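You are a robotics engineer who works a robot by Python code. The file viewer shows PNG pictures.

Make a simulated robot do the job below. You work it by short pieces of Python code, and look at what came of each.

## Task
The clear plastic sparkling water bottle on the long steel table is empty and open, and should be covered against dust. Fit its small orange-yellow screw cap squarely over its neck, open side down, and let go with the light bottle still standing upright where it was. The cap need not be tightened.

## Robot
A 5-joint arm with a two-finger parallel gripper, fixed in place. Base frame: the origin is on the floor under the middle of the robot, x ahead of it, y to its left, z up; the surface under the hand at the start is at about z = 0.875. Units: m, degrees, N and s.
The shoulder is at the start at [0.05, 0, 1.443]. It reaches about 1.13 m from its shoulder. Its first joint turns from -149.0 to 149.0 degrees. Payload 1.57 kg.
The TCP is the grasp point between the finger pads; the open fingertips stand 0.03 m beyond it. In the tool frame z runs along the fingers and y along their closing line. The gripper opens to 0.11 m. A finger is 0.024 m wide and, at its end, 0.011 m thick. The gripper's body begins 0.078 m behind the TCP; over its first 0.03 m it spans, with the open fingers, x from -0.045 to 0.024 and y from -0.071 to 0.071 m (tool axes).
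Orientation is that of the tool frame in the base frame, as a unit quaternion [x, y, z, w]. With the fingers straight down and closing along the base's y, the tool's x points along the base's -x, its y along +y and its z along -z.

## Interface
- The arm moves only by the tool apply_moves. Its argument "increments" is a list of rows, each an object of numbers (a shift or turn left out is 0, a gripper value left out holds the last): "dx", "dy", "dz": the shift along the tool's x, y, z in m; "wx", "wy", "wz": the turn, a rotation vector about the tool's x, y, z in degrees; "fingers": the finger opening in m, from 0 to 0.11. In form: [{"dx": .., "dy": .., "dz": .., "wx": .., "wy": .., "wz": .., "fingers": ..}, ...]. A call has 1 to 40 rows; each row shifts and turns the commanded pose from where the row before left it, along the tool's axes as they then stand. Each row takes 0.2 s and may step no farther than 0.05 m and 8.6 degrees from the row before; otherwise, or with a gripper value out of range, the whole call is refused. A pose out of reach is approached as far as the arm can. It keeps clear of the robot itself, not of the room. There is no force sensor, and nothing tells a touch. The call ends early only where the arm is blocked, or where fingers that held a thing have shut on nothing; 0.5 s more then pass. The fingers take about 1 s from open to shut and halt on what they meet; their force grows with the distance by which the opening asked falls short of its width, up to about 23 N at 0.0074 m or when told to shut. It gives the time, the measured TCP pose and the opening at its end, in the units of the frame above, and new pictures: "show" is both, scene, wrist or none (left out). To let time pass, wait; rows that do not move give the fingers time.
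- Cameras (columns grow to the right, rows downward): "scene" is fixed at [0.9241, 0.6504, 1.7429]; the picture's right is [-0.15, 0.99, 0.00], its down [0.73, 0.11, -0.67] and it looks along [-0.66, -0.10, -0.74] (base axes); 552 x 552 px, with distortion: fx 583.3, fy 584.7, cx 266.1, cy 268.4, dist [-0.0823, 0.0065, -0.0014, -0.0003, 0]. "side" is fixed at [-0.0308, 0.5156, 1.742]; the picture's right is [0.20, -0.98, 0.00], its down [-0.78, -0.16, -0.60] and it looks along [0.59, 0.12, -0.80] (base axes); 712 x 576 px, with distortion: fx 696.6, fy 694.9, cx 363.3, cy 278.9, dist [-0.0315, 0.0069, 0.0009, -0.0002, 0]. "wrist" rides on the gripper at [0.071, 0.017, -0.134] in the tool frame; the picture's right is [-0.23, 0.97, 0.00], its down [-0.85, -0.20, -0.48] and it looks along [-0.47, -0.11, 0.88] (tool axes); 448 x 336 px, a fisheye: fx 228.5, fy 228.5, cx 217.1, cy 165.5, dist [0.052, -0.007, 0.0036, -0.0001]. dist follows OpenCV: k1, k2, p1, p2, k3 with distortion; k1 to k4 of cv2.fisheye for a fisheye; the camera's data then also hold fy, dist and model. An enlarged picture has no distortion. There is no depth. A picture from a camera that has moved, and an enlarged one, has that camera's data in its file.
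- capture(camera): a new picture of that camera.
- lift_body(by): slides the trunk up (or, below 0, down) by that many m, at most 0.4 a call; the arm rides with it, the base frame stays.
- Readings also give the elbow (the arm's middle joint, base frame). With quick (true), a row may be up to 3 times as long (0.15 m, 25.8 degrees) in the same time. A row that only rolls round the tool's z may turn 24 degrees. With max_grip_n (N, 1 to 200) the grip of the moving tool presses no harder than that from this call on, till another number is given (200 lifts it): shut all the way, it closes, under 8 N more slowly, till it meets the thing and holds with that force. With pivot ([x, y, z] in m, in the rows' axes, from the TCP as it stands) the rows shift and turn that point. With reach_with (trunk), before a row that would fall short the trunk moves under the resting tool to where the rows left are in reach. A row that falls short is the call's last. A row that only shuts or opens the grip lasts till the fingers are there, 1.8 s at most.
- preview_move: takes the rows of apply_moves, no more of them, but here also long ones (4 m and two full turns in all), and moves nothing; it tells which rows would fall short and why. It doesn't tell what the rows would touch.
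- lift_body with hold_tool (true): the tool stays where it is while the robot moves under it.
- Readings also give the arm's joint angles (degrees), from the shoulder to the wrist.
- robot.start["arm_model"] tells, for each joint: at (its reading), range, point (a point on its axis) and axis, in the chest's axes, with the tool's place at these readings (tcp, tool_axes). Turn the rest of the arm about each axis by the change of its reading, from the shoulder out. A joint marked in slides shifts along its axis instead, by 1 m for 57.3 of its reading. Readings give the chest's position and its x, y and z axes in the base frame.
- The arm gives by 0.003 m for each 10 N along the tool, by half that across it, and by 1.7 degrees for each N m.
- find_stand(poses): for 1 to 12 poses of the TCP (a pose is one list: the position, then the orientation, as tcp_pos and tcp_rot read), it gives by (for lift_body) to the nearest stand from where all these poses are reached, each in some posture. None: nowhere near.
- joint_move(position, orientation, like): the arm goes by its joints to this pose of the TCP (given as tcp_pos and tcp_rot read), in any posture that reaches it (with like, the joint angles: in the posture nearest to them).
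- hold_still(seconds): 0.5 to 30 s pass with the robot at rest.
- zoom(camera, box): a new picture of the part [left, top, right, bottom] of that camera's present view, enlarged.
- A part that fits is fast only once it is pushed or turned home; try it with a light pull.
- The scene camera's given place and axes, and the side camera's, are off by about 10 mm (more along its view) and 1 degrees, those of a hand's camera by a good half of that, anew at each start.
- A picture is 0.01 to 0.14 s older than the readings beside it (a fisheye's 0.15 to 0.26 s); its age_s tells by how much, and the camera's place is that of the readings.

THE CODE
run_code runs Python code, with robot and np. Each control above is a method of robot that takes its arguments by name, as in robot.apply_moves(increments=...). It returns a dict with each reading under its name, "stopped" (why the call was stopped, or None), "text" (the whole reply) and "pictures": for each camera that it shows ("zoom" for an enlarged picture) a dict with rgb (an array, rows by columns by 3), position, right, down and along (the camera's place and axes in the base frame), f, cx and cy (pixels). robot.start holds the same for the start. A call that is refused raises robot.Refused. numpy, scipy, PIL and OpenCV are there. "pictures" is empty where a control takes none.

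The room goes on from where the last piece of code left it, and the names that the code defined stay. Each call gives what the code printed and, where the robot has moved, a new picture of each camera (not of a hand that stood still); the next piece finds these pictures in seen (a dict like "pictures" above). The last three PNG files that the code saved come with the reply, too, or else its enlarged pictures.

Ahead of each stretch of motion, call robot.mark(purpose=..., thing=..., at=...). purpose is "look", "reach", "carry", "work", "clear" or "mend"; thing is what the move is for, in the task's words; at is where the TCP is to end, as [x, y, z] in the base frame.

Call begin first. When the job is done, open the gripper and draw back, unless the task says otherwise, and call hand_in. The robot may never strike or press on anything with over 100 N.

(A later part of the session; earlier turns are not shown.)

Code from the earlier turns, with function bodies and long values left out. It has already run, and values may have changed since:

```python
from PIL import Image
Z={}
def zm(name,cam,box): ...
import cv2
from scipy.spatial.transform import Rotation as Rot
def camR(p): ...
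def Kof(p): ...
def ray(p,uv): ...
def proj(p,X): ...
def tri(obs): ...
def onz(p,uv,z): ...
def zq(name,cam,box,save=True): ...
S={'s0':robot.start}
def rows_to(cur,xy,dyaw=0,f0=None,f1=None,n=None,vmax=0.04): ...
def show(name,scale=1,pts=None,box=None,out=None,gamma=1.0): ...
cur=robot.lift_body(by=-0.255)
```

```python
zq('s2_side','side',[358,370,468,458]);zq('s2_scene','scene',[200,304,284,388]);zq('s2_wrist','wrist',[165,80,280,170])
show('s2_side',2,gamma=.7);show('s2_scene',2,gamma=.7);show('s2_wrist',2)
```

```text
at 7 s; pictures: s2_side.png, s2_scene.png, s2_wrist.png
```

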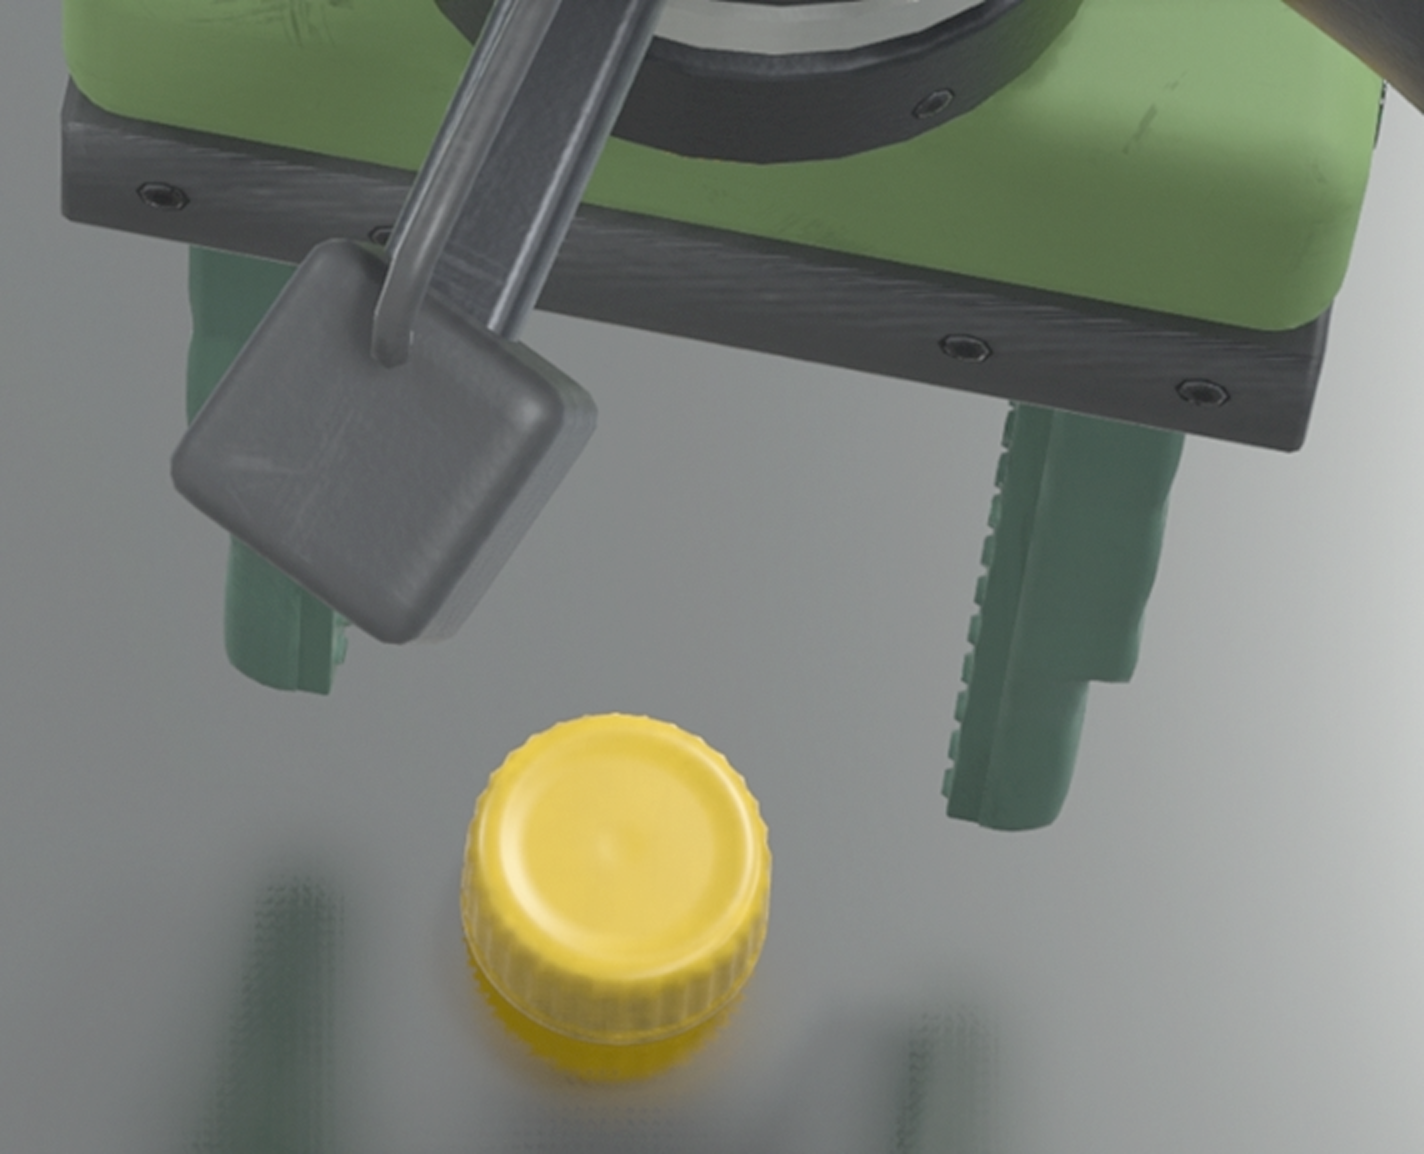

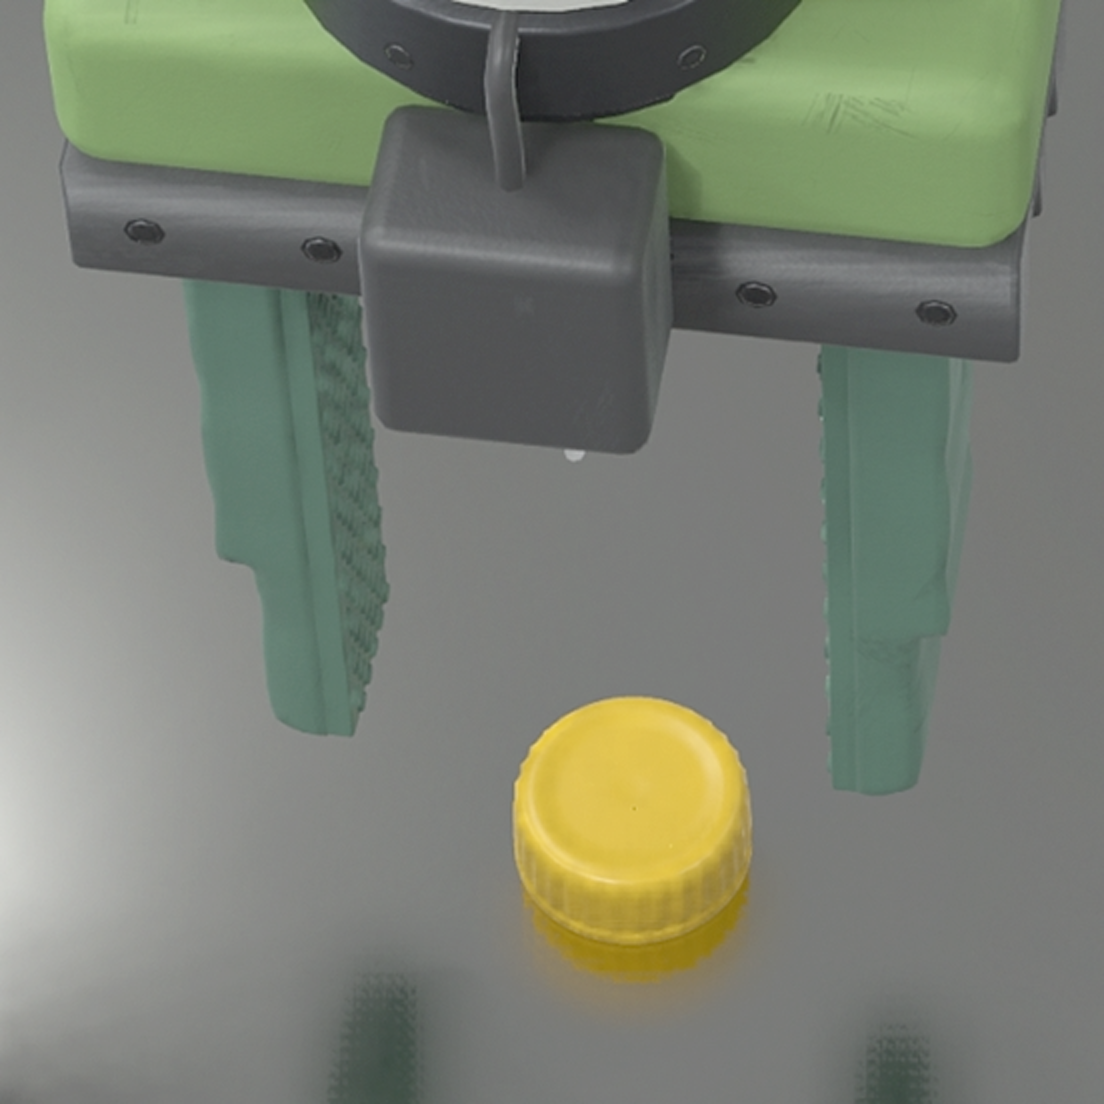

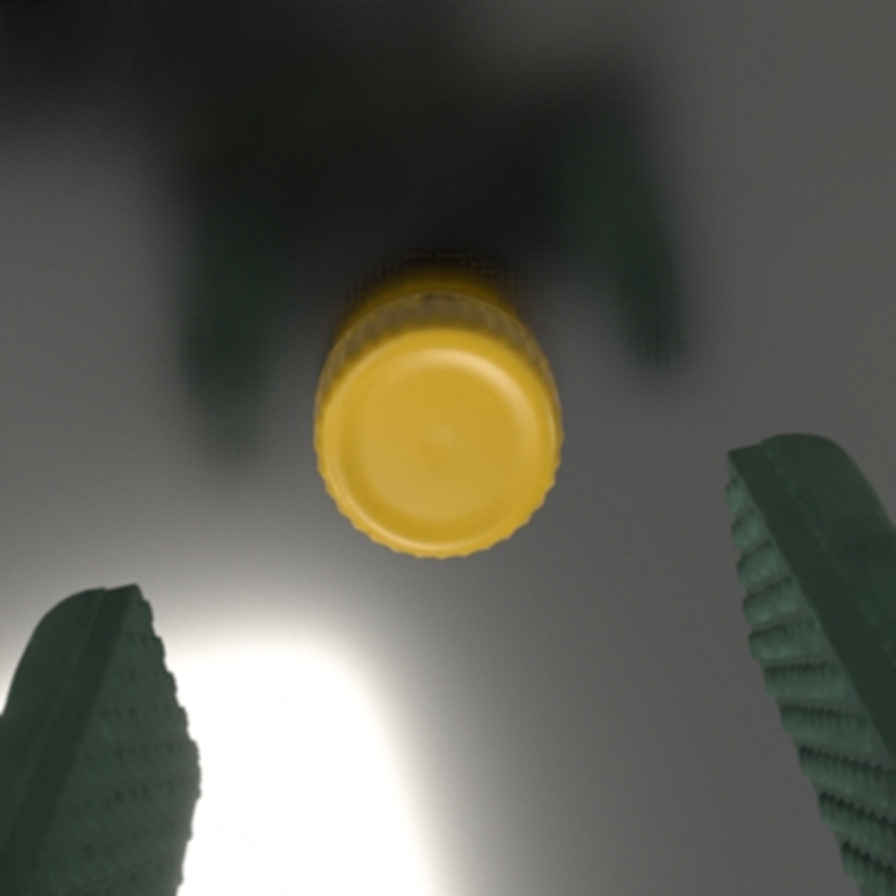

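```python
from scipy.optimize import least_squares
OBS=[] # (pic, cam, state, feature, uv, sigma)
def add(pic,cam,st,items,scale=1,sig=1.0):
    for f,uv in items.items():
        OBS.append((pic,cam,st,f,(np.array(uv,float)+.5)/scale-.5,sig*(2.0 if f in('cap','neck') else 1)))
add('s0_side_body','side','s0',{'s++2':(139,266),'s++1':(233.5,277),'s+-1':(468,304.5),'s+-2':(565,316)})
add('s0_side_tipL','side','s0',{'t++':(367,458)},sig=2.5);add('s0_side_tipR','side','s0',{'t+-':(232,446)},sig=2.5)
add('s0_scene_body','scene','s0',{'s-+1':(85.5,250.5),'s-+2':(202,265)});add('s0_scene_tip','scene','s0',{'t-+':(234,456)},sig=2.5)
add('s0_wrist','wrist','s0',{'s+-2':(61,264.5),'s+-1':(121,255),'s++1':(283.5,227.5),'s++2':(359,215),'t+-':(137,157),'t++':(271,127)})
add('s1_side','side','s1',{'s++2':(80,114),'s+-1':(478.5,178.5),'s+-2':(597,198),'t++':(159,450),'t+-':(454,502)})
add('s1_scene','scene','s1',{'s--2':(71,147),'s--1':(157.5,154),'s-+1':(368.5,171),'s-+2':(456.5,178)})
add('s1_scene_tips','scene','s1',{'t--':(246,658),'t-+':(872,716)},2)
add('s1_wrist_tips','wrist','s1',{'t+-':(175,450),'t++':(660,341)},2)
add('s1_wrist_cap','wrist','s1',{'cap':(228.5,235)},sig=.6);add('s1_wrist_neck','wrist','s1',{'neck':(413,718)},2,sig=.5)
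add('s2_side','side','s2',{'s++2':(162,196),'s+-1':(965,348),'s+-2':(1203,393),'t++':(330,695),'t+-':(948,816),'cap':(619,845)},2)
add('s2_scene','scene','s2',{'s--2':(144,231),'s--1':(321,249),'s-+1':(756,294),'s-+2':(936,313),'t--':(353,737),'t-+':(833,788),'cap':(632,784)},2)
add('s2_wrist','wrist','s2',{'cap':(440,443),'t+-':(137,584),'t++':(728,452)},2,sig=.7)
add('neck_scene','scene','s0',{'neck':(290,212)});add('neck_side','side','s0',{'neck':(330,237)})
def TP(st): return np.array(S[st]['tcp_pos'],float),Rot.from_quat(S[st]['tcp_rot']).as_matrix()
# nominal wrist mount
wp=np.array([0.071,0.017,-0.134]); p1,R1=TP('s1'); wR=camR(Z['s1_wrist_cap'])@R1
def unpack(x):
    d={'scene':x[0:6],'side':x[6:12],'wrist':x[12:18],'g':x[18:25],'cap':x[25:28],'neck':x[28:31],'held':x[31:34]}
    for i,s in enumerate(STS): d[s]=x[34+6*i:40+6*i]
    return d
def pose(d,st):
    p,R=TP(st)
    if st in d: return p+d[st][:3],Rot.from_rotvec(d[st][3:]).as_matrix()@R
    return p,R
def ccam(d,pic,cam,st):
    p=dict(Z[pic]) if isinstance(pic,str) else dict(pic); dR=Rot.from_rotvec(d[cam][3:]).as_matrix()
    if cam=='wrist':
        t,R=pose(d,st); p['position']=t+R@(wp+d[cam][:3]); C=dR@wR@R.T
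    else:
        C0=camR(p); p['position']=p['position']+C0.T@d[cam][:3]; C=dR@C0
    p['right'],p['down'],p['along']=C
    return p
def pj(p,X):
    c=(np.array(X)-p['position'])@np.array([p['right'],p['down'],p['along']]).T
    return c[...,:2]/c[...,2:]*p['f']+[p['cx'],p['cy']]
def feat(d,f,st):
    if f in('cap','neck'): return d[f]
    t,R=pose(d,st)
    if f=='held': return t+R@d['held']
    g=d['g']; a=1 if f[1]=='+' else -1; b=1 if f[2]=='+' else -1
    if f[0]=='s': q=[a*g[0],b*g[int(f[3])],g[3]]
    else: q=[a*g[4],b*(S[st]['finger_gap']/2+g[5]),g[6]]
    return t+R@np.array(q)
def res(x,verbose=False):
    d=unpack(x); r=[]; cc={}
    for pic,cam,st,f,uv,sg in OBS:
        if pic not in cc: cc[pic]=ccam(d,pic,cam,st)
        e=pj(cc[pic],feat(d,f,st))-uv; r+=list(e/sg)
        if verbose and np.abs(e/sg).max()>verbose: print(pic,f,e.round(1))
    for c in('scene','side'): r+=list(d[c][:3]/[.008,.008,.015])+list(d[c][3:]/np.radians(.8))
    r+=list(d['wrist'][:3]/.005)+list(d['wrist'][3:]/np.radians(.6))
    for s in STS: r+=list(d[s][:3]/.0007)+list(d[s][3:]/np.radians(.1))
    r.append((d['g'][6]-.03)/.0003); r+=list((d['held']-[0,0,.02])/.05)
    return np.array(r)
def solve():
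    global STS,D,SOL
    STS=sorted({o[2] for o in OBS})
    x0=np.r_[np.zeros(18),[.02,.03,.05,-.085,.006,.0005,.03],[.37,.54,.888],[.3,.81,1.09],[0,0,.02],np.zeros(6*len(STS))]
    SOL=least_squares(res,x0,x_scale=1e-3); D=unpack(SOL.x); sd=unpack(np.sqrt(np.diag(np.linalg.inv(SOL.jac.T@SOL.jac))))
    res(SOL.x,1.2); print('cost',SOL.cost,len(SOL.fun)-len(x0))
    for k in D: print(k,(D[k]*1000).round(1),'+-',(sd[k]*1000).round(1))
np.set_printoptions(suppress=True,linewidth=160)
solve()
t,R=pose(D,'s2'); print('cap-tcp',D['cap']-t,t)
```

```text
s0_wrist t++ [-1.4 -0.8]
s2_side cap [-2.3  4.3]
s2_wrist cap [0.2 3.1]
cost 19.803663330784683 84
scene [  5.5  -4.6  14.7 -13.3  -3.3 -15.9] +- [1.1 1.6 1.7 1.7 1.4 1.5]
side [ 4.9  0.9  1.7 -4.6  6.2  2.3] +- [1.1 1.7 1.7 1.8 1.3 1.2]
wrist [-1.8 -5.9  1.8  0.9 -0.7 -2.3] +- [0.8 0.2 0.5 1.9 1.5 1.8]
g [ 21.8  25.3  46.  -87.4  10.2   0.9  30. ] +- [0.7 0.1 0.1 0.5 0.7 0.1 0.3]
cap [361.  540.9 889.1] +- [0.6 0.6 1.5]
neck [ 297.8  810.  1089. ] +- [0.8 0.8 1.1]
held [-0.  0. 20.] +- [50. 50. 50.]
s0 [-0.  -0.1  0.5  0.1 -0.   0.2] +- [0.6 0.5 0.5 1.3 1.5 1.5]
s1 [ 0.7  0.7 -0.4  1.5 -0.  -0.5] +- [0.5 0.5 0.5 1.2 1.3 1.4]
s2 [-0.6 -0.5 -0.1 -0.3  0.1  0.4] +- [0.5 0.5 0.6 1.2 1.2 1.4]
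cap-tcp [-0.00713959  0.00154925 -0.0602411 ] [0.36810962 0.53935584 0.94932792]
at 7 s; pictures: none, as the robot has not moved
```

```python
def circ(c,r,n=180,R=np.eye(3)):
    a=np.linspace(0,2*np.pi,n,endpoint=False); return np.array(c)+(np.c_[np.cos(a),np.sin(a),0*a]*r)@R.T
def capmask(name,thr=40):
    im=Z[name]['rgb'].astype(float); y=(im[...,0]+im[...,1])/2-im[...,2]
    return y
from scipy.ndimage import map_coordinates, gaussian_filter
def edgepts(name,c,angs,rmax):
    y=gaussian_filter(capmask(name),.6); out=[]
    for a in np.radians(angs):
        rr=np.arange(0,rmax,.25); v=map_coordinates(y,[c[1]+rr*np.sin(a),c[0]+rr*np.cos(a)],order=1)
        i=np.argmax(v<18); g=-np.gradient(v); j=max(0,i-20)+np.argmax(g[max(0,i-20):i+2])
        out.append([c[0]+rr[j]*np.cos(a),c[1]+rr[j]*np.sin(a)])
    return np.array(out)
E={('cap_scene','scene','s0'):np.r_[edgepts('cap_scene',(277,268),np.arange(-200,21,4),130),[[277,358],[240,350],[315,349]]],
   ('cap_side','side','s0'):np.r_[edgepts('cap_side',(353,290),np.arange(-195,16,4),160),[[350,415],[300,404],[400,404]]],
   ('s2_wrist','wrist','s2'):np.r_[edgepts('s2_wrist',(220,215),np.arange(-15,196,4),100),[[217,145.5]]],
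   ('s1_wrist_cap','wrist','s1'):np.r_[edgepts('s1_wrist_cap',(228,232),np.arange(-15,196,4),100)]}
def sil_res(p,P3,pts):
    uv=pj(p,P3); a=np.linspace(0,2*np.pi,360,endpoint=False); N=np.c_[np.cos(a),np.sin(a)]
    h=(uv@N.T).max(0); return (pts@N.T-h).max(1)
def capmodel(c,rt,rb,h,rr=0.0015,R=np.eye(3)):
    c=np.array(c); up=R[:,2]
    return np.vstack([circ(c-h*up,rb,R=R)]+[circ(c-up*rr*(1-np.sin(a)),rt-rr*(1-np.cos(a)),R=R) for a in np.radians([0,20,40,60,90])])
def cres(x):
    return np.concatenate([sil_res(ccam(D,*k),capmodel(x[:3],*x[3:6]),v) for k,v in E.items()])
s=least_squares(cres,np.r_[D['cap'],.0155,.016,.014],x_scale=1e-3,loss='soft_l1'); print(s.x,np.std(s.fun)); CAP=s.x
for k in [('s2_side','side','s2'),('s2_scene','scene','s2'),('s2_wrist','wrist','s2')]:
    p=ccam(D,*k)
    P=np.vstack([circ(CAP[:3]-[0,0,CAP[5]],CAP[4],40),circ(CAP[:3]-[0,0,.001],CAP[3],40),CAP[None,:3]]+[feat(D,f,'s2')[None] for f in('t++','t+-','t-+','t--')])
    show(k[0],2,pj(p,P),gamma=.7)
```

```text
[0.36174289 0.54072    0.88911574 0.01489651 0.01575493 0.01298389] 2.303584033519993
at 7 s; pictures: s2_side.png, s2_scene.png, s2_wrist.png
```

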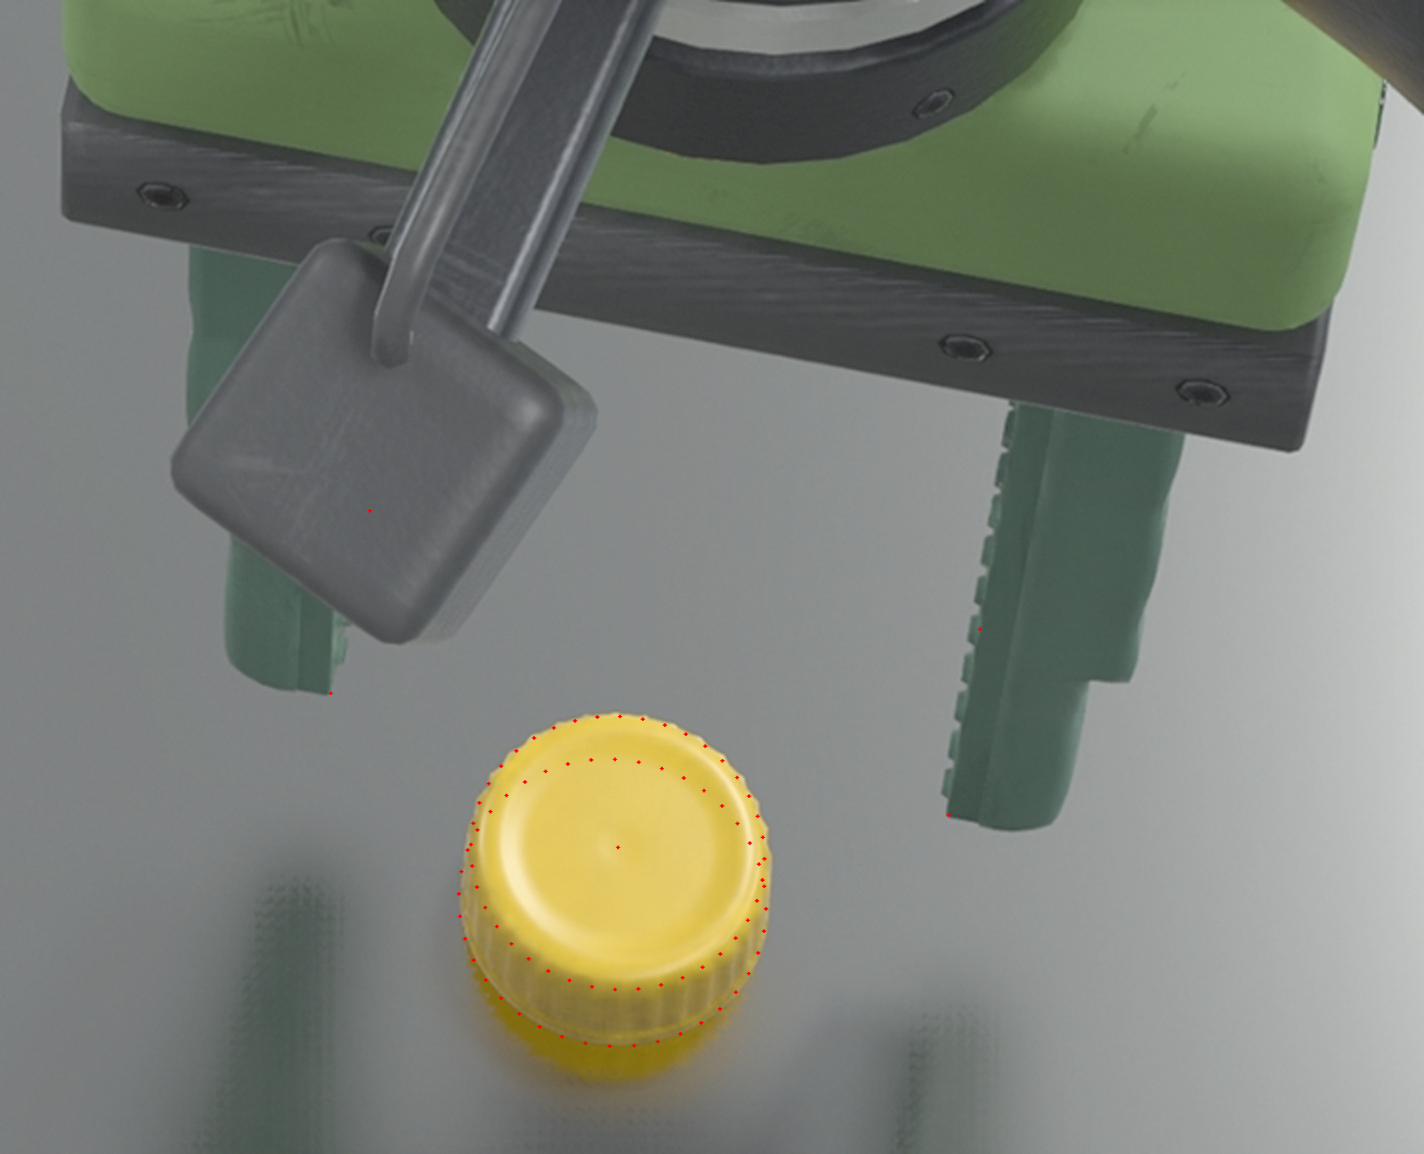

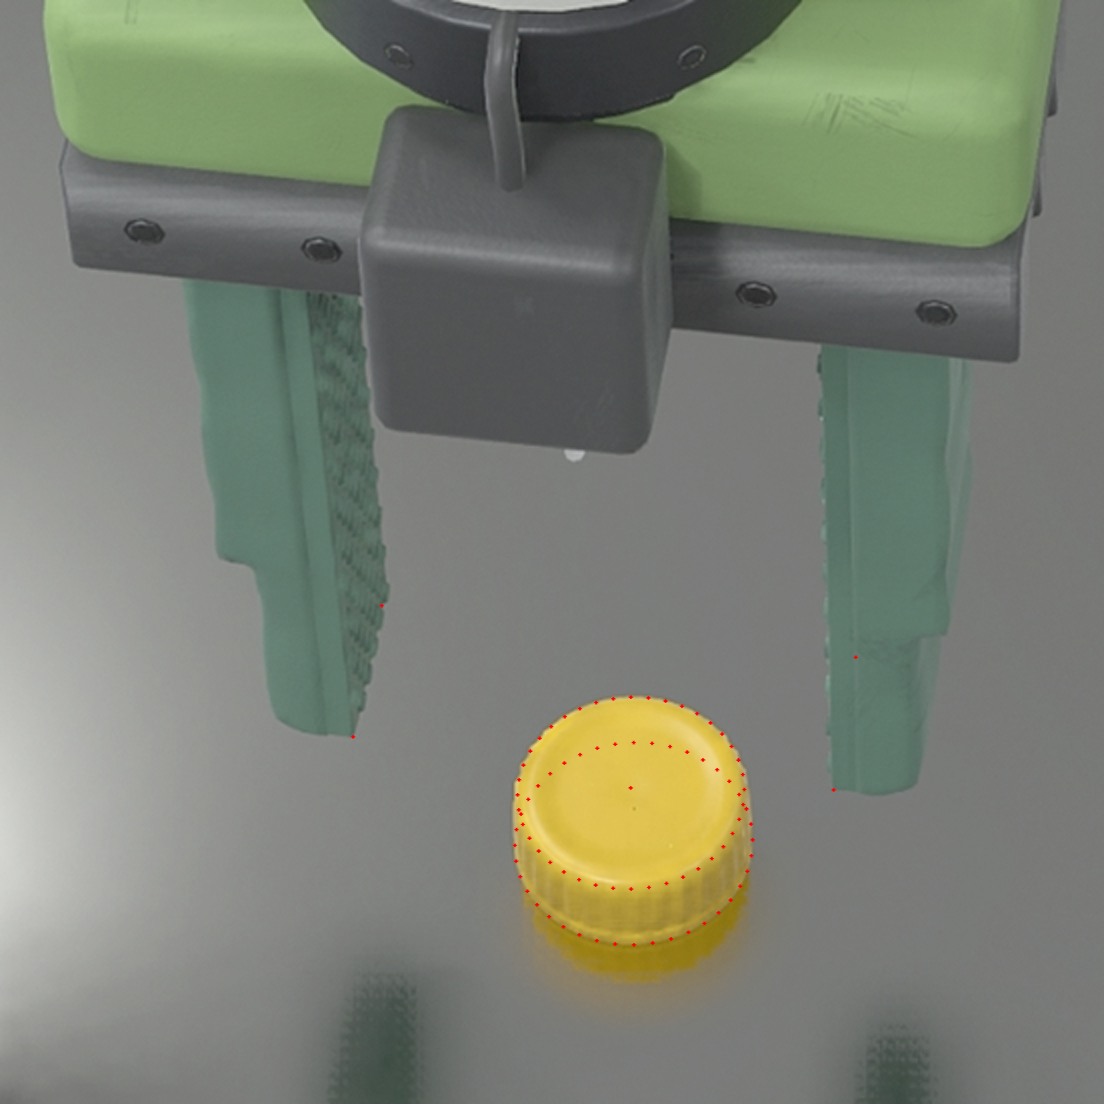

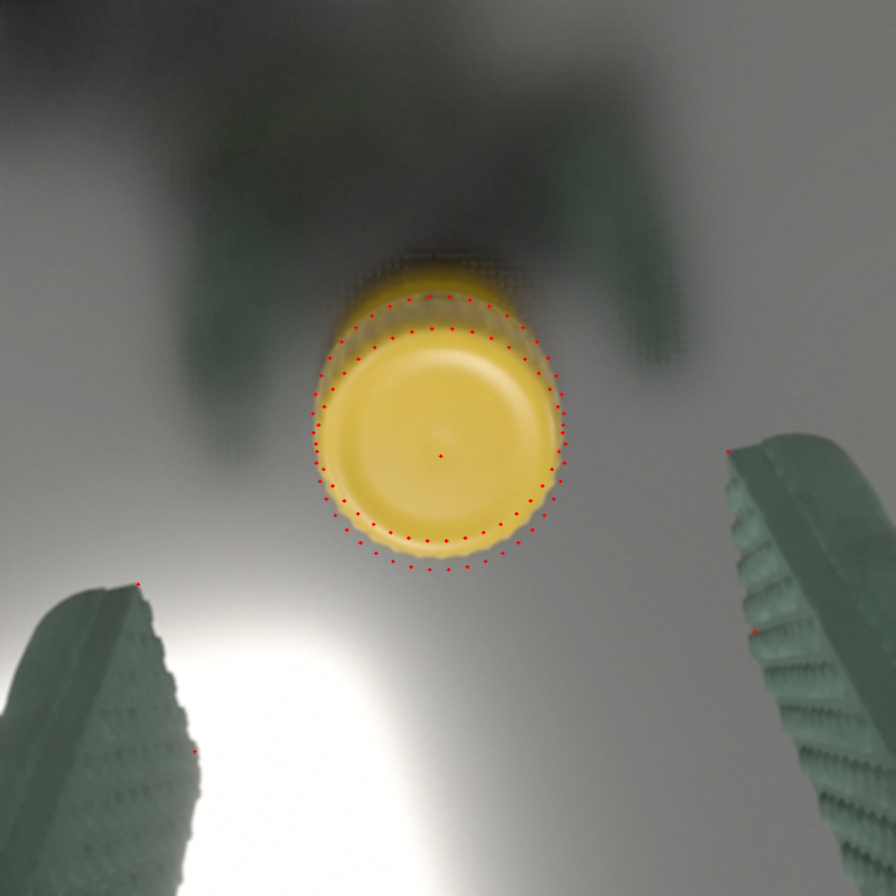

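```python
def unpack(x):
    d={'scene':x[0:6],'side':x[6:12],'wrist':x[12:18],'g':x[18:25],'cap':x[25:28],'neck':x[28:31],'held':x[31:34],'cs':x[34:37],'ht':x[37:39],'ns':x[39:43]}
    for i,s in enumerate(STS): d[s]=x[43+6*i:49+6*i]
    return d
TXS=.0005; EH={}; EN={}
OBS=[o for o in OBS if o[3]!='cap']
def heldmodel(d,st):
    t,R=pose(d,st); Rc=R@Rot.from_rotvec([*d['ht'],0]).as_matrix()@np.diag([-1,1,-1])
    return t+R@d['held'],Rc
def res(x,verbose=False):
    d=unpack(x); r=[]; cc={}
    for pic,cam,st,f,uv,sg in OBS:
        if pic not in cc: cc[pic]=ccam(d,pic,cam,st)
        e=pj(cc[pic],feat(d,f,st))-uv; r+=list(e/sg)
        if verbose and np.abs(e/sg).max()>verbose: print(pic,f,e.round(1))
    M=capmodel(d['cap'],*d['cs'])
    for k,v in E.items():
        e=sil_res(ccam(d,*k),M,v); w=np.ones(len(e))/3; w[53 if k[1]!='scene' else 56:]=1; r+=list(e*w)
        if verbose: print(k,e.mean().round(2),e.std().round(2))
    for k,v in EH.items():
        c,Rc=heldmodel(d,k[2]); e=sil_res(ccam(d,*k),capmodel(c,*d['cs'],R=Rc),v); r+=list(e/max(1,np.sqrt(len(e)/6)))
        if verbose: print(k,e.mean().round(2),e.std().round(2))
    for k,v in EN.items():
        e=sil_res(ccam(d,*k),circ(d['neck'],d['ns'][0]),v); r+=list(e/1.5)
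        if verbose: print(k,e.mean().round(2),e.std().round(2))
    for c in('scene','side'): r+=list(d[c][:3]/[.008,.008,.015])+list(d[c][3:]/np.radians(.8))
    r+=list(d['wrist'][:3]/.005)+list(d['wrist'][3:]/np.radians(.6))
    for s in STS: r+=list(d[s][:3]/.0007)+list(d[s][3:]/np.radians(.1))
    r.append((d['g'][6]-.03)/.0003); r.append((d['g'][4]-.012)/TXS); r+=list((d['held']-[0,0,.02])/.05)+list(d['ht']/.05)+list((d['ns']-[.0125,0,0,0])/.01)
    return np.array(r)
def solve():
    global STS,D,SOL
    STS=sorted({o[2] for o in OBS})
    x0=np.r_[np.zeros(18),[.022,.025,.046,-.087,.012,.0009,.03],[.361,.541,.888],[.298,.81,1.089],[0,0,.02],[.015,.0157,.013],0,0,[.0125,0,0,0],np.zeros(6*len(STS))]
    x0[:18]=SOL.x[:18]
    SOL=least_squares(res,x0,x_scale=1e-3,max_nfev=8,ftol=1e-4); D=unpack(SOL.x); sd=unpack(np.sqrt(np.diag(np.linalg.inv(SOL.jac.T@SOL.jac))))
    res(SOL.x,1.2); print('cost',SOL.cost,len(SOL.fun)-len(x0))
    for k in D: print(k,(D[k]*1000).round(1),'+-',(sd[k]*1000).round(1))
def circ(c,r,n=90,R=np.eye(3)):
    a=np.linspace(0,2*np.pi,n,endpoint=False); return np.array(c)+(np.c_[np.cos(a),np.sin(a),0*a]*r)@R.T
import time;t0=time.time()
solve();print(time.time()-t0)
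t,R=pose(D,'s2'); print('cap-tcp',D['cap']-t,t)
```

```text
s0_wrist s+-2 [0.5 1.3]
s0_wrist t+- [ 0.7 -1.3]
s0_wrist t++ [-1.5 -1.1]
s2_side t++ [ 0.2 -3.4]
s2_side t+- [ 0.3 -3.2]
s2_wrist t+- [ 0.5 -1. ]
s2_wrist t++ [-0.5 -1.6]
('cap_scene', 'scene', 's0') 0.14 0.5
('cap_side', 'side', 's0') 0.98 0.84
('s2_wrist', 'wrist', 's2') -2.16 0.77
('s1_wrist_cap', 'wrist', 's1') 0.19 0.47
cost 56.953865403910214 296
scene [  5.2  -3.7  13.  -13.6  -3.5 -14.9] +- [1.1 1.5 1.6 1.6 1.3 1.5]
side [ 4.7  0.7  0.5 -3.1  6.3  2. ] +- [1.1 1.6 1.6 1.7 1.3 1.2]
wrist [ 0.1 -5.7  1.5  5.4 -0.6 -3.3] +- [0.5 0.2 0.5 1.5 1.3 1.7]
g [ 23.3  25.3  46.  -87.8  11.3   1.   30. ] +- [0.4 0.1 0.1 0.5 0.3 0.1 0.3]
cap [361.2 540.7 886.2] +- [0.5 0.5 1. ]
neck [ 297.1  810.7 1088. ] +- [0.7 0.8 0.9]
held [ 0.  0. 20.] +- [50. 50. 50.]
cs [15.2 15.8 12.5] +- [0.1 0.1 0.4]
ht [ 0. -0.] +- [50. 50.]
ns [12.5  0.  -0.   0. ] +- [10. 10. 10. 10.]
s0 [ 0.1 -0.2  0.1 -0.2 -0.5 -0.1] +- [0.6 0.5 0.5 1.2 1.4 1.5]
s1 [ 0.6  0.6 -0.1  1.4  1.4 -0.7] +- [0.5 0.5 0.5 1.1 1.2 1.4]
s2 [-0.6 -0.5  0.  -0.3 -1.6  1. ] +- [0.5 0.5 0.6 1.1 1.2 1.4]
0.9671874046325684
cap-tcp [-0.00694497  0.00124802 -0.06321708] [0.36809921 0.53943503 0.9494224 ]
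at 7 s; pictures: none, as the robot has not moved
```

```python
r=robot.capture(camera='wrist'); print(r['text'])
zq('s2b_side','side',[358,370,468,458],False);zq('s2b_scene','scene',[200,304,284,388],False);zq('s2b_wrist','wrist',[165,80,280,170],False)
for a in('side','scene','wrist'):
    A=cv2.cvtColor(Z['s2_'+a]['rgb'],cv2.COLOR_RGB2GRAY).astype(np.float32);B=cv2.cvtColor(Z['s2b_'+a]['rgb'],cv2.COLOR_RGB2GRAY).astype(np.float32)
    print(a,cv2.phaseCorrelate(A,B),np.abs(A-B).mean())
print((edgepts('s2b_wrist',(220,215),np.arange(-15,196,4),100)-E[('s2_wrist','wrist','s2')][:-1]).mean(0))
k=('s2_wrist','wrist','s2');print(sil_res(ccam(D,*k),capmodel(D['cap'],*D['cs']),E[k]).round(1))
show('s2b_wrist',2,E[k],gamma=.7)
show('cap_side',2,E[('cap_side','side','s0')],box=[200,130,510,450])
```

```text
taken
side ((0.004864091285298855, 0.005087775936431171), 0.9490841971326758) 0.7725547
scene ((0.0014609830940912616, -0.008758211587121423), 0.9459851774168603) 0.7626812
wrist ((-0.07451692434034385, 0.017042710792509297), 0.992510664725598) 3.9625268
[ 0.03267929 -0.02377219]
[-2.8 -2.1 -1.7 -1.8 -1.3 -1.6 -2.2 -1.4 -2.2 -2.4 -1.7 -2.2 -2.7 -2.4 -3.1 -2.5 -2.7 -3.1 -2.5 -3.1 -3.  -2.9 -3.  -2.6 -2.2 -3.3 -2.5 -2.6 -3.2 -2.7 -2.8
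 -2.6 -2.6 -2.9 -2.2 -3.1 -2.6 -2.3 -2.6 -2.  -2.3 -1.8 -1.3 -1.8 -1.1 -0.7 -1.4 -0.5 -0.8 -0.9 -1.5 -2.6 -0.9  0.1]
at 7 s; pictures: s2b_wrist.png, cap_side.png
```

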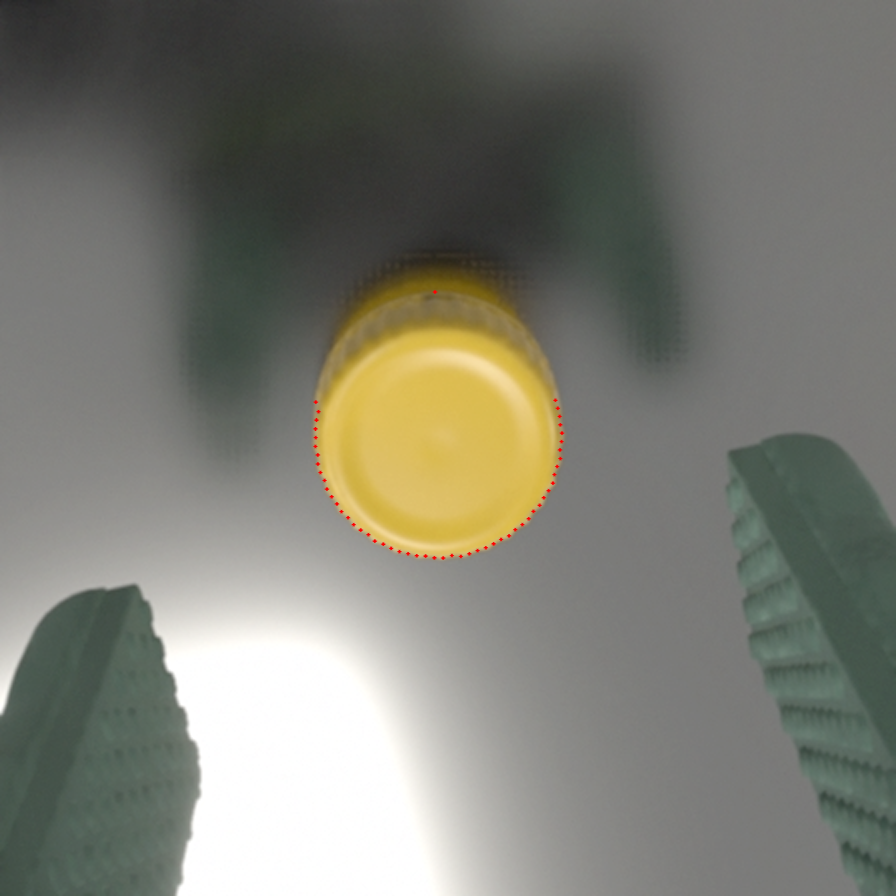

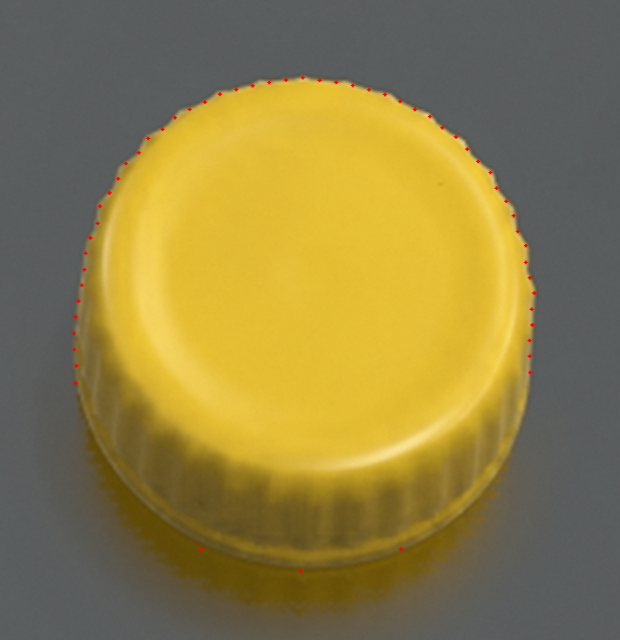

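```python
robot.mark(purpose='reach',thing='orange-yellow screw cap',at=[0.3612,0.5407,0.908])
cur=robot.apply_moves(increments=[{'dx':0.0035,'dy':0.00065,'fingers':0.055},{'dx':0.0035,'dy':0.00065,'fingers':0.05}]); print(cur['text'],cur['stopped'])
cur=robot.lift_body(by=-0.0415); print(cur['text'],cur['stopped']); S['s3']=cur
zq('s3_side','side',[358,385,468,473]);zq('s3_scene','scene',[202,314,286,398]);zq('s3_wrist','wrist',[165,90,280,180])
show('s3_side',2,gamma=.7);show('s3_scene',2,gamma=.7);show('s3_wrist',2)
```

```text
time_s: 7.3
tcp_pos: [0.3602, 0.5398, 0.9502]
tcp_rot: [0.001, 1.0, 0.0, 0.001]
finger_gap: 0.0497
joint angles: [-60.1, 0.0, 0.0, 5.9, -0.1, -89.9, 60.2]
elbow: [0.3093, 0.4523, 1.1884]
joints allow a turn about the tool's z of: [110.0, -230.0]
trunk travel left (down, up): [-0.683, 0.287]
chest position: [0.0003, -0.0003, 1.1878]
chest axes: [[1.0, -0.0003, 0.0002], [0.0003, 1.0, -0.0001], [-0.0002, 0.0001, 1.0]] None
time_s: 8.3
tcp_pos: [0.3607, 0.5406, 0.9094]
tcp_rot: [0.001, 1.0, 0.001, 0.001]
finger_gap: 0.0497
joint angles: [-60.1, 0.0, 0.0, 5.9, 0.0, -89.9, 60.2]
elbow: [0.312, 0.4529, 1.148]
trunk travel left (down, up): [-0.642, 0.328]
chest position: [-0.0008, 0.001, 1.1455]
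chest axes: [[1.0, -0.0003, 0.0002], [0.0003, 1.0, -0.0001], [-0.0002, 0.0001, 1.0]] None
at 8 s; pictures: scene, wrist, side, s3_side.png, s3_scene.png, s3_wrist.png
```

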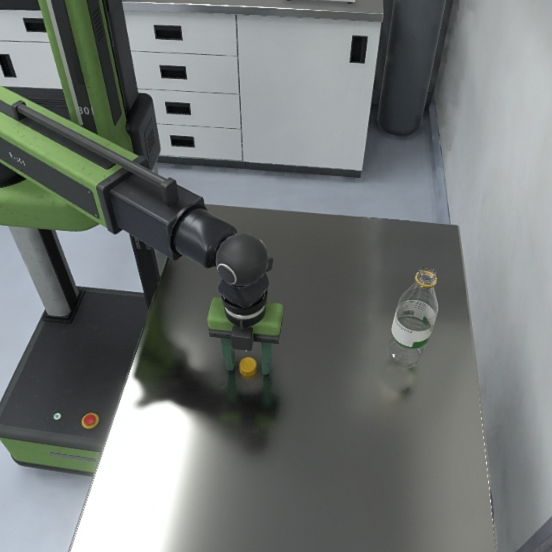

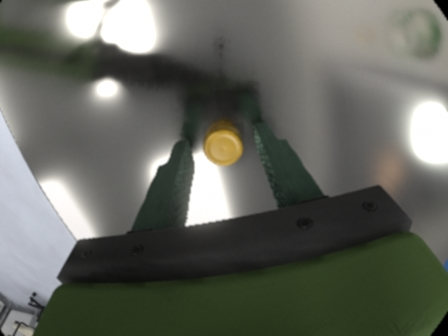

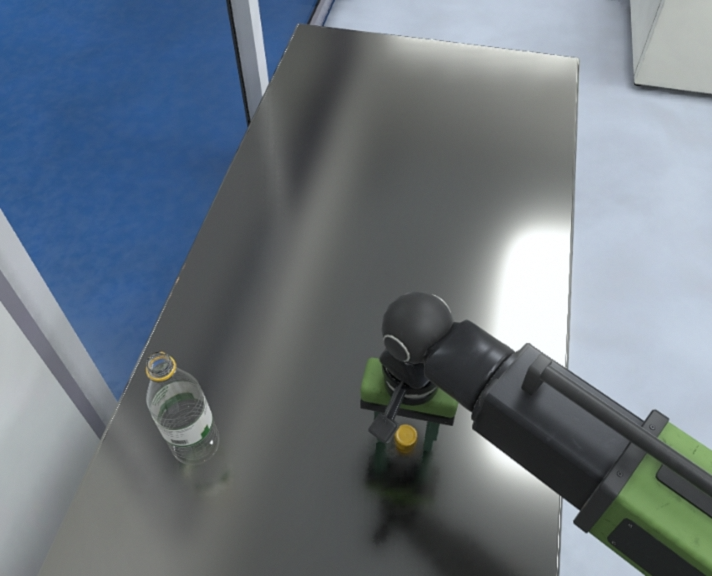

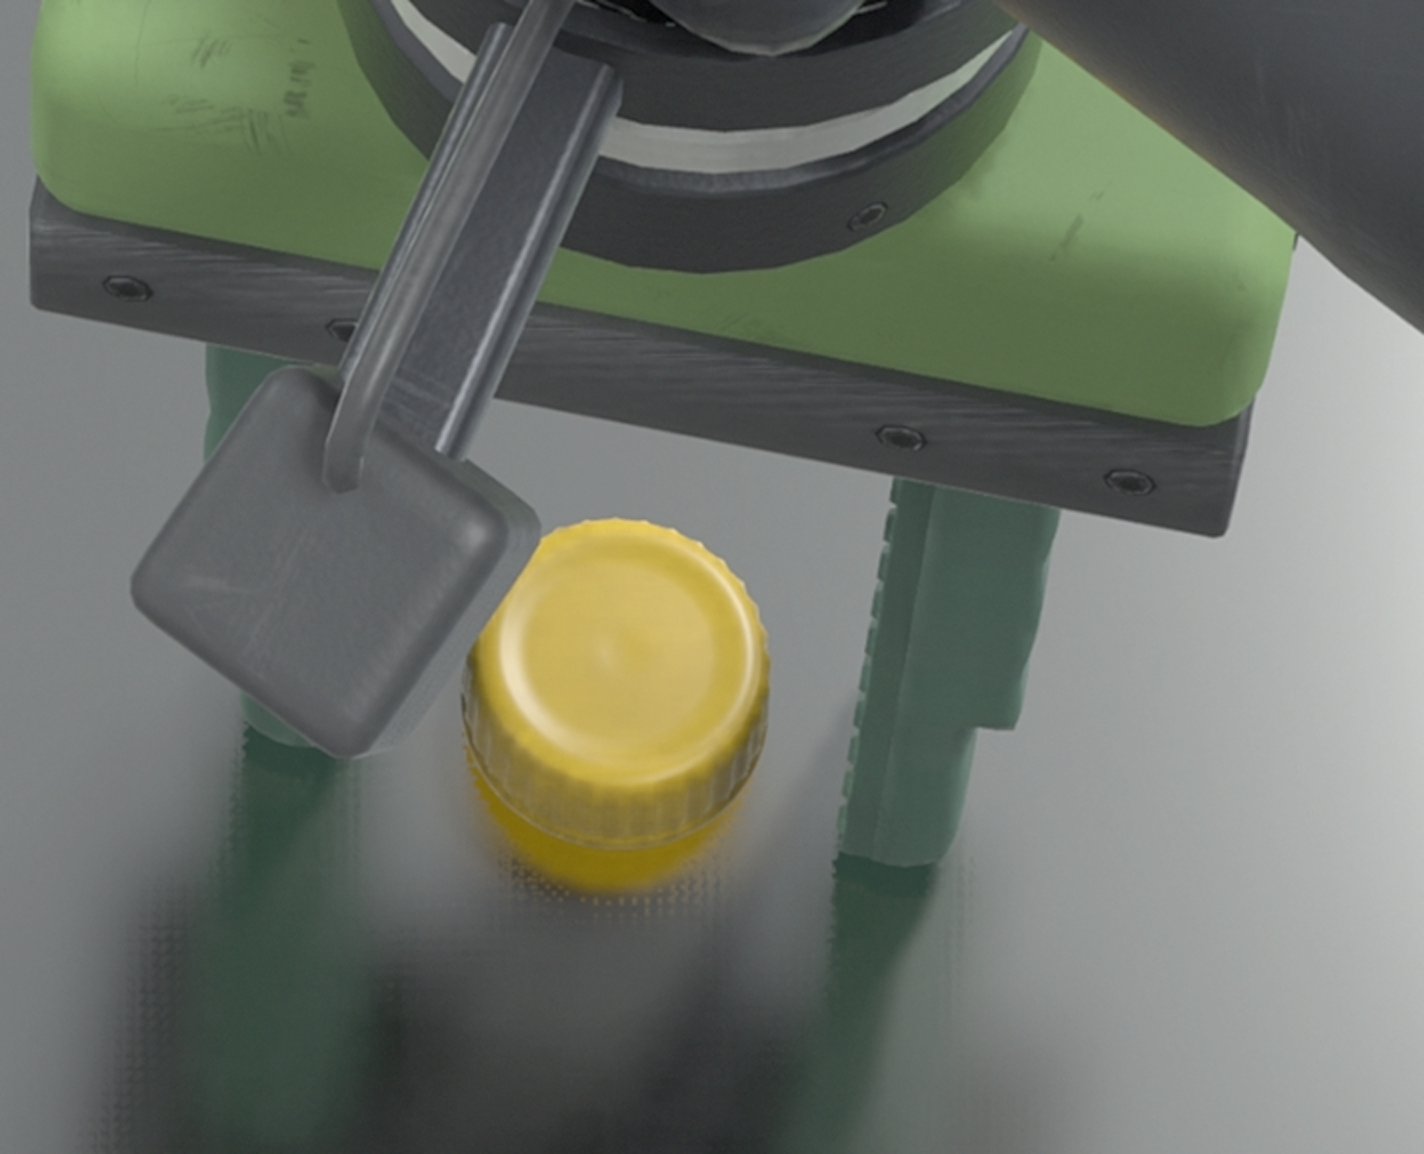

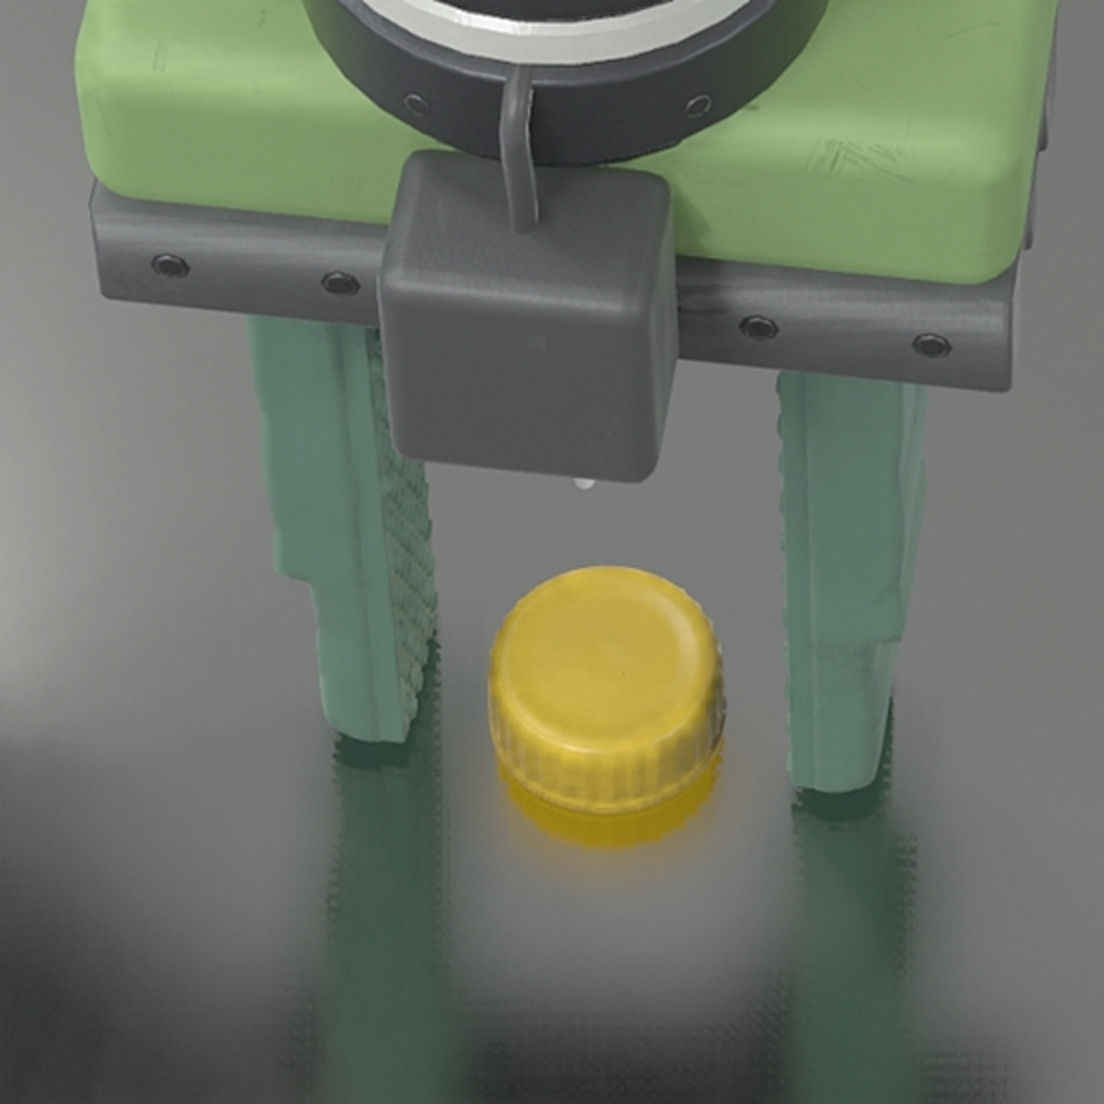

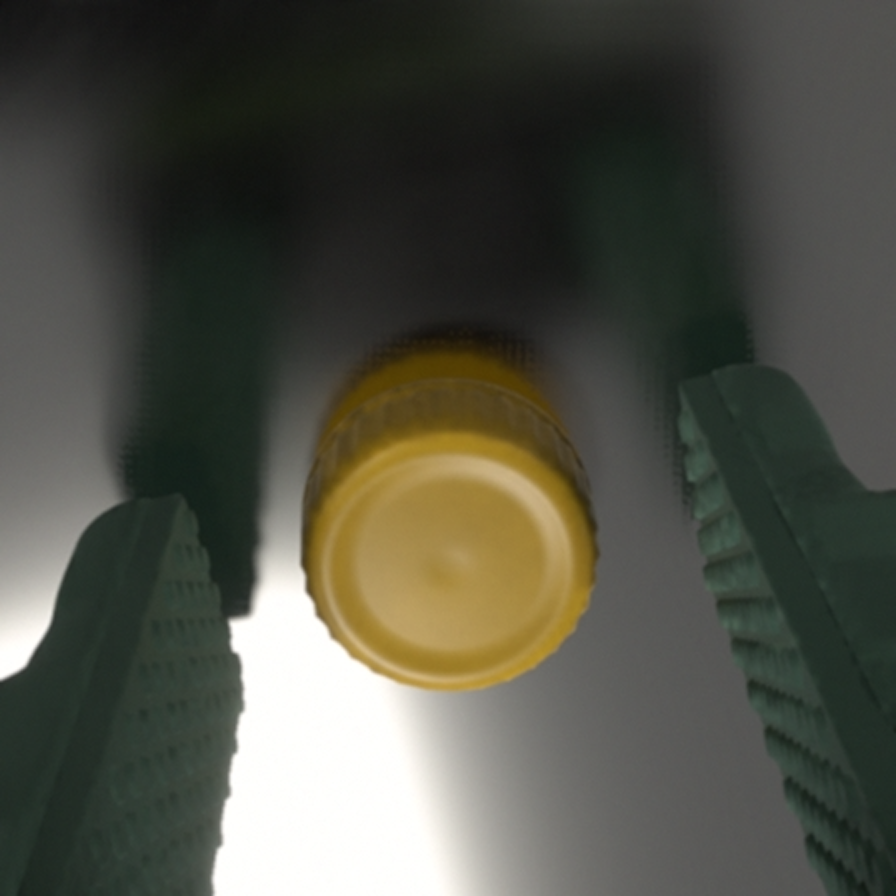

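```python
add('s3_side','side','s3',{'s++2':(127,288),'s+-1':(901,437),'s+-2':(1130,482),'t+-':(841,852)},2)
add('s3_scene','scene','s3',{'s--2':(170,265),'s--1':(340,283),'s-+1':(758,327),'s-+2':(931,345),'t--':(404,742),'t-+':(795,785)},2)
robot.mark(purpose='reach',thing='orange-yellow screw cap',at=[0.3612,0.5407,0.908])
cur=robot.apply_moves(increments=[{'fingers':0.0}],max_grip_n=10); print(cur['text'],cur['stopped']); S['s4']=cur
zq('s4_side','side',[358,385,468,473]);zq('s4_scene','scene',[202,314,286,398]);zq('s4_wrist','wrist',[165,90,280,180])
show('s4_side',2,gamma=.7);show('s4_scene',2,gamma=.7);show('s4_wrist',2)
```

```text
time_s: 9.9
tcp_pos: [0.3609, 0.5409, 0.9097]
tcp_rot: [0.001, 1.0, 0.0, 0.001]
finger_gap: 0.0307
joint angles: [-60.2, 0.0, 0.0, 5.9, -0.1, -89.9, 60.2]
elbow: [0.3093, 0.4525, 1.1457]
joints allow a turn about the tool's z of: [110.0, -230.0]
trunk travel left (down, up): [-0.642, 0.328]
chest position: [-0.0008, 0.0009, 1.1459]
chest axes: [[1.0, -0.0003, 0.0002], [0.0003, 1.0, 0.0], [-0.0002, 0.0, 1.0]] None
at 10 s; pictures: scene, wrist, side, s4_side.png, s4_scene.png, s4_wrist.png
```

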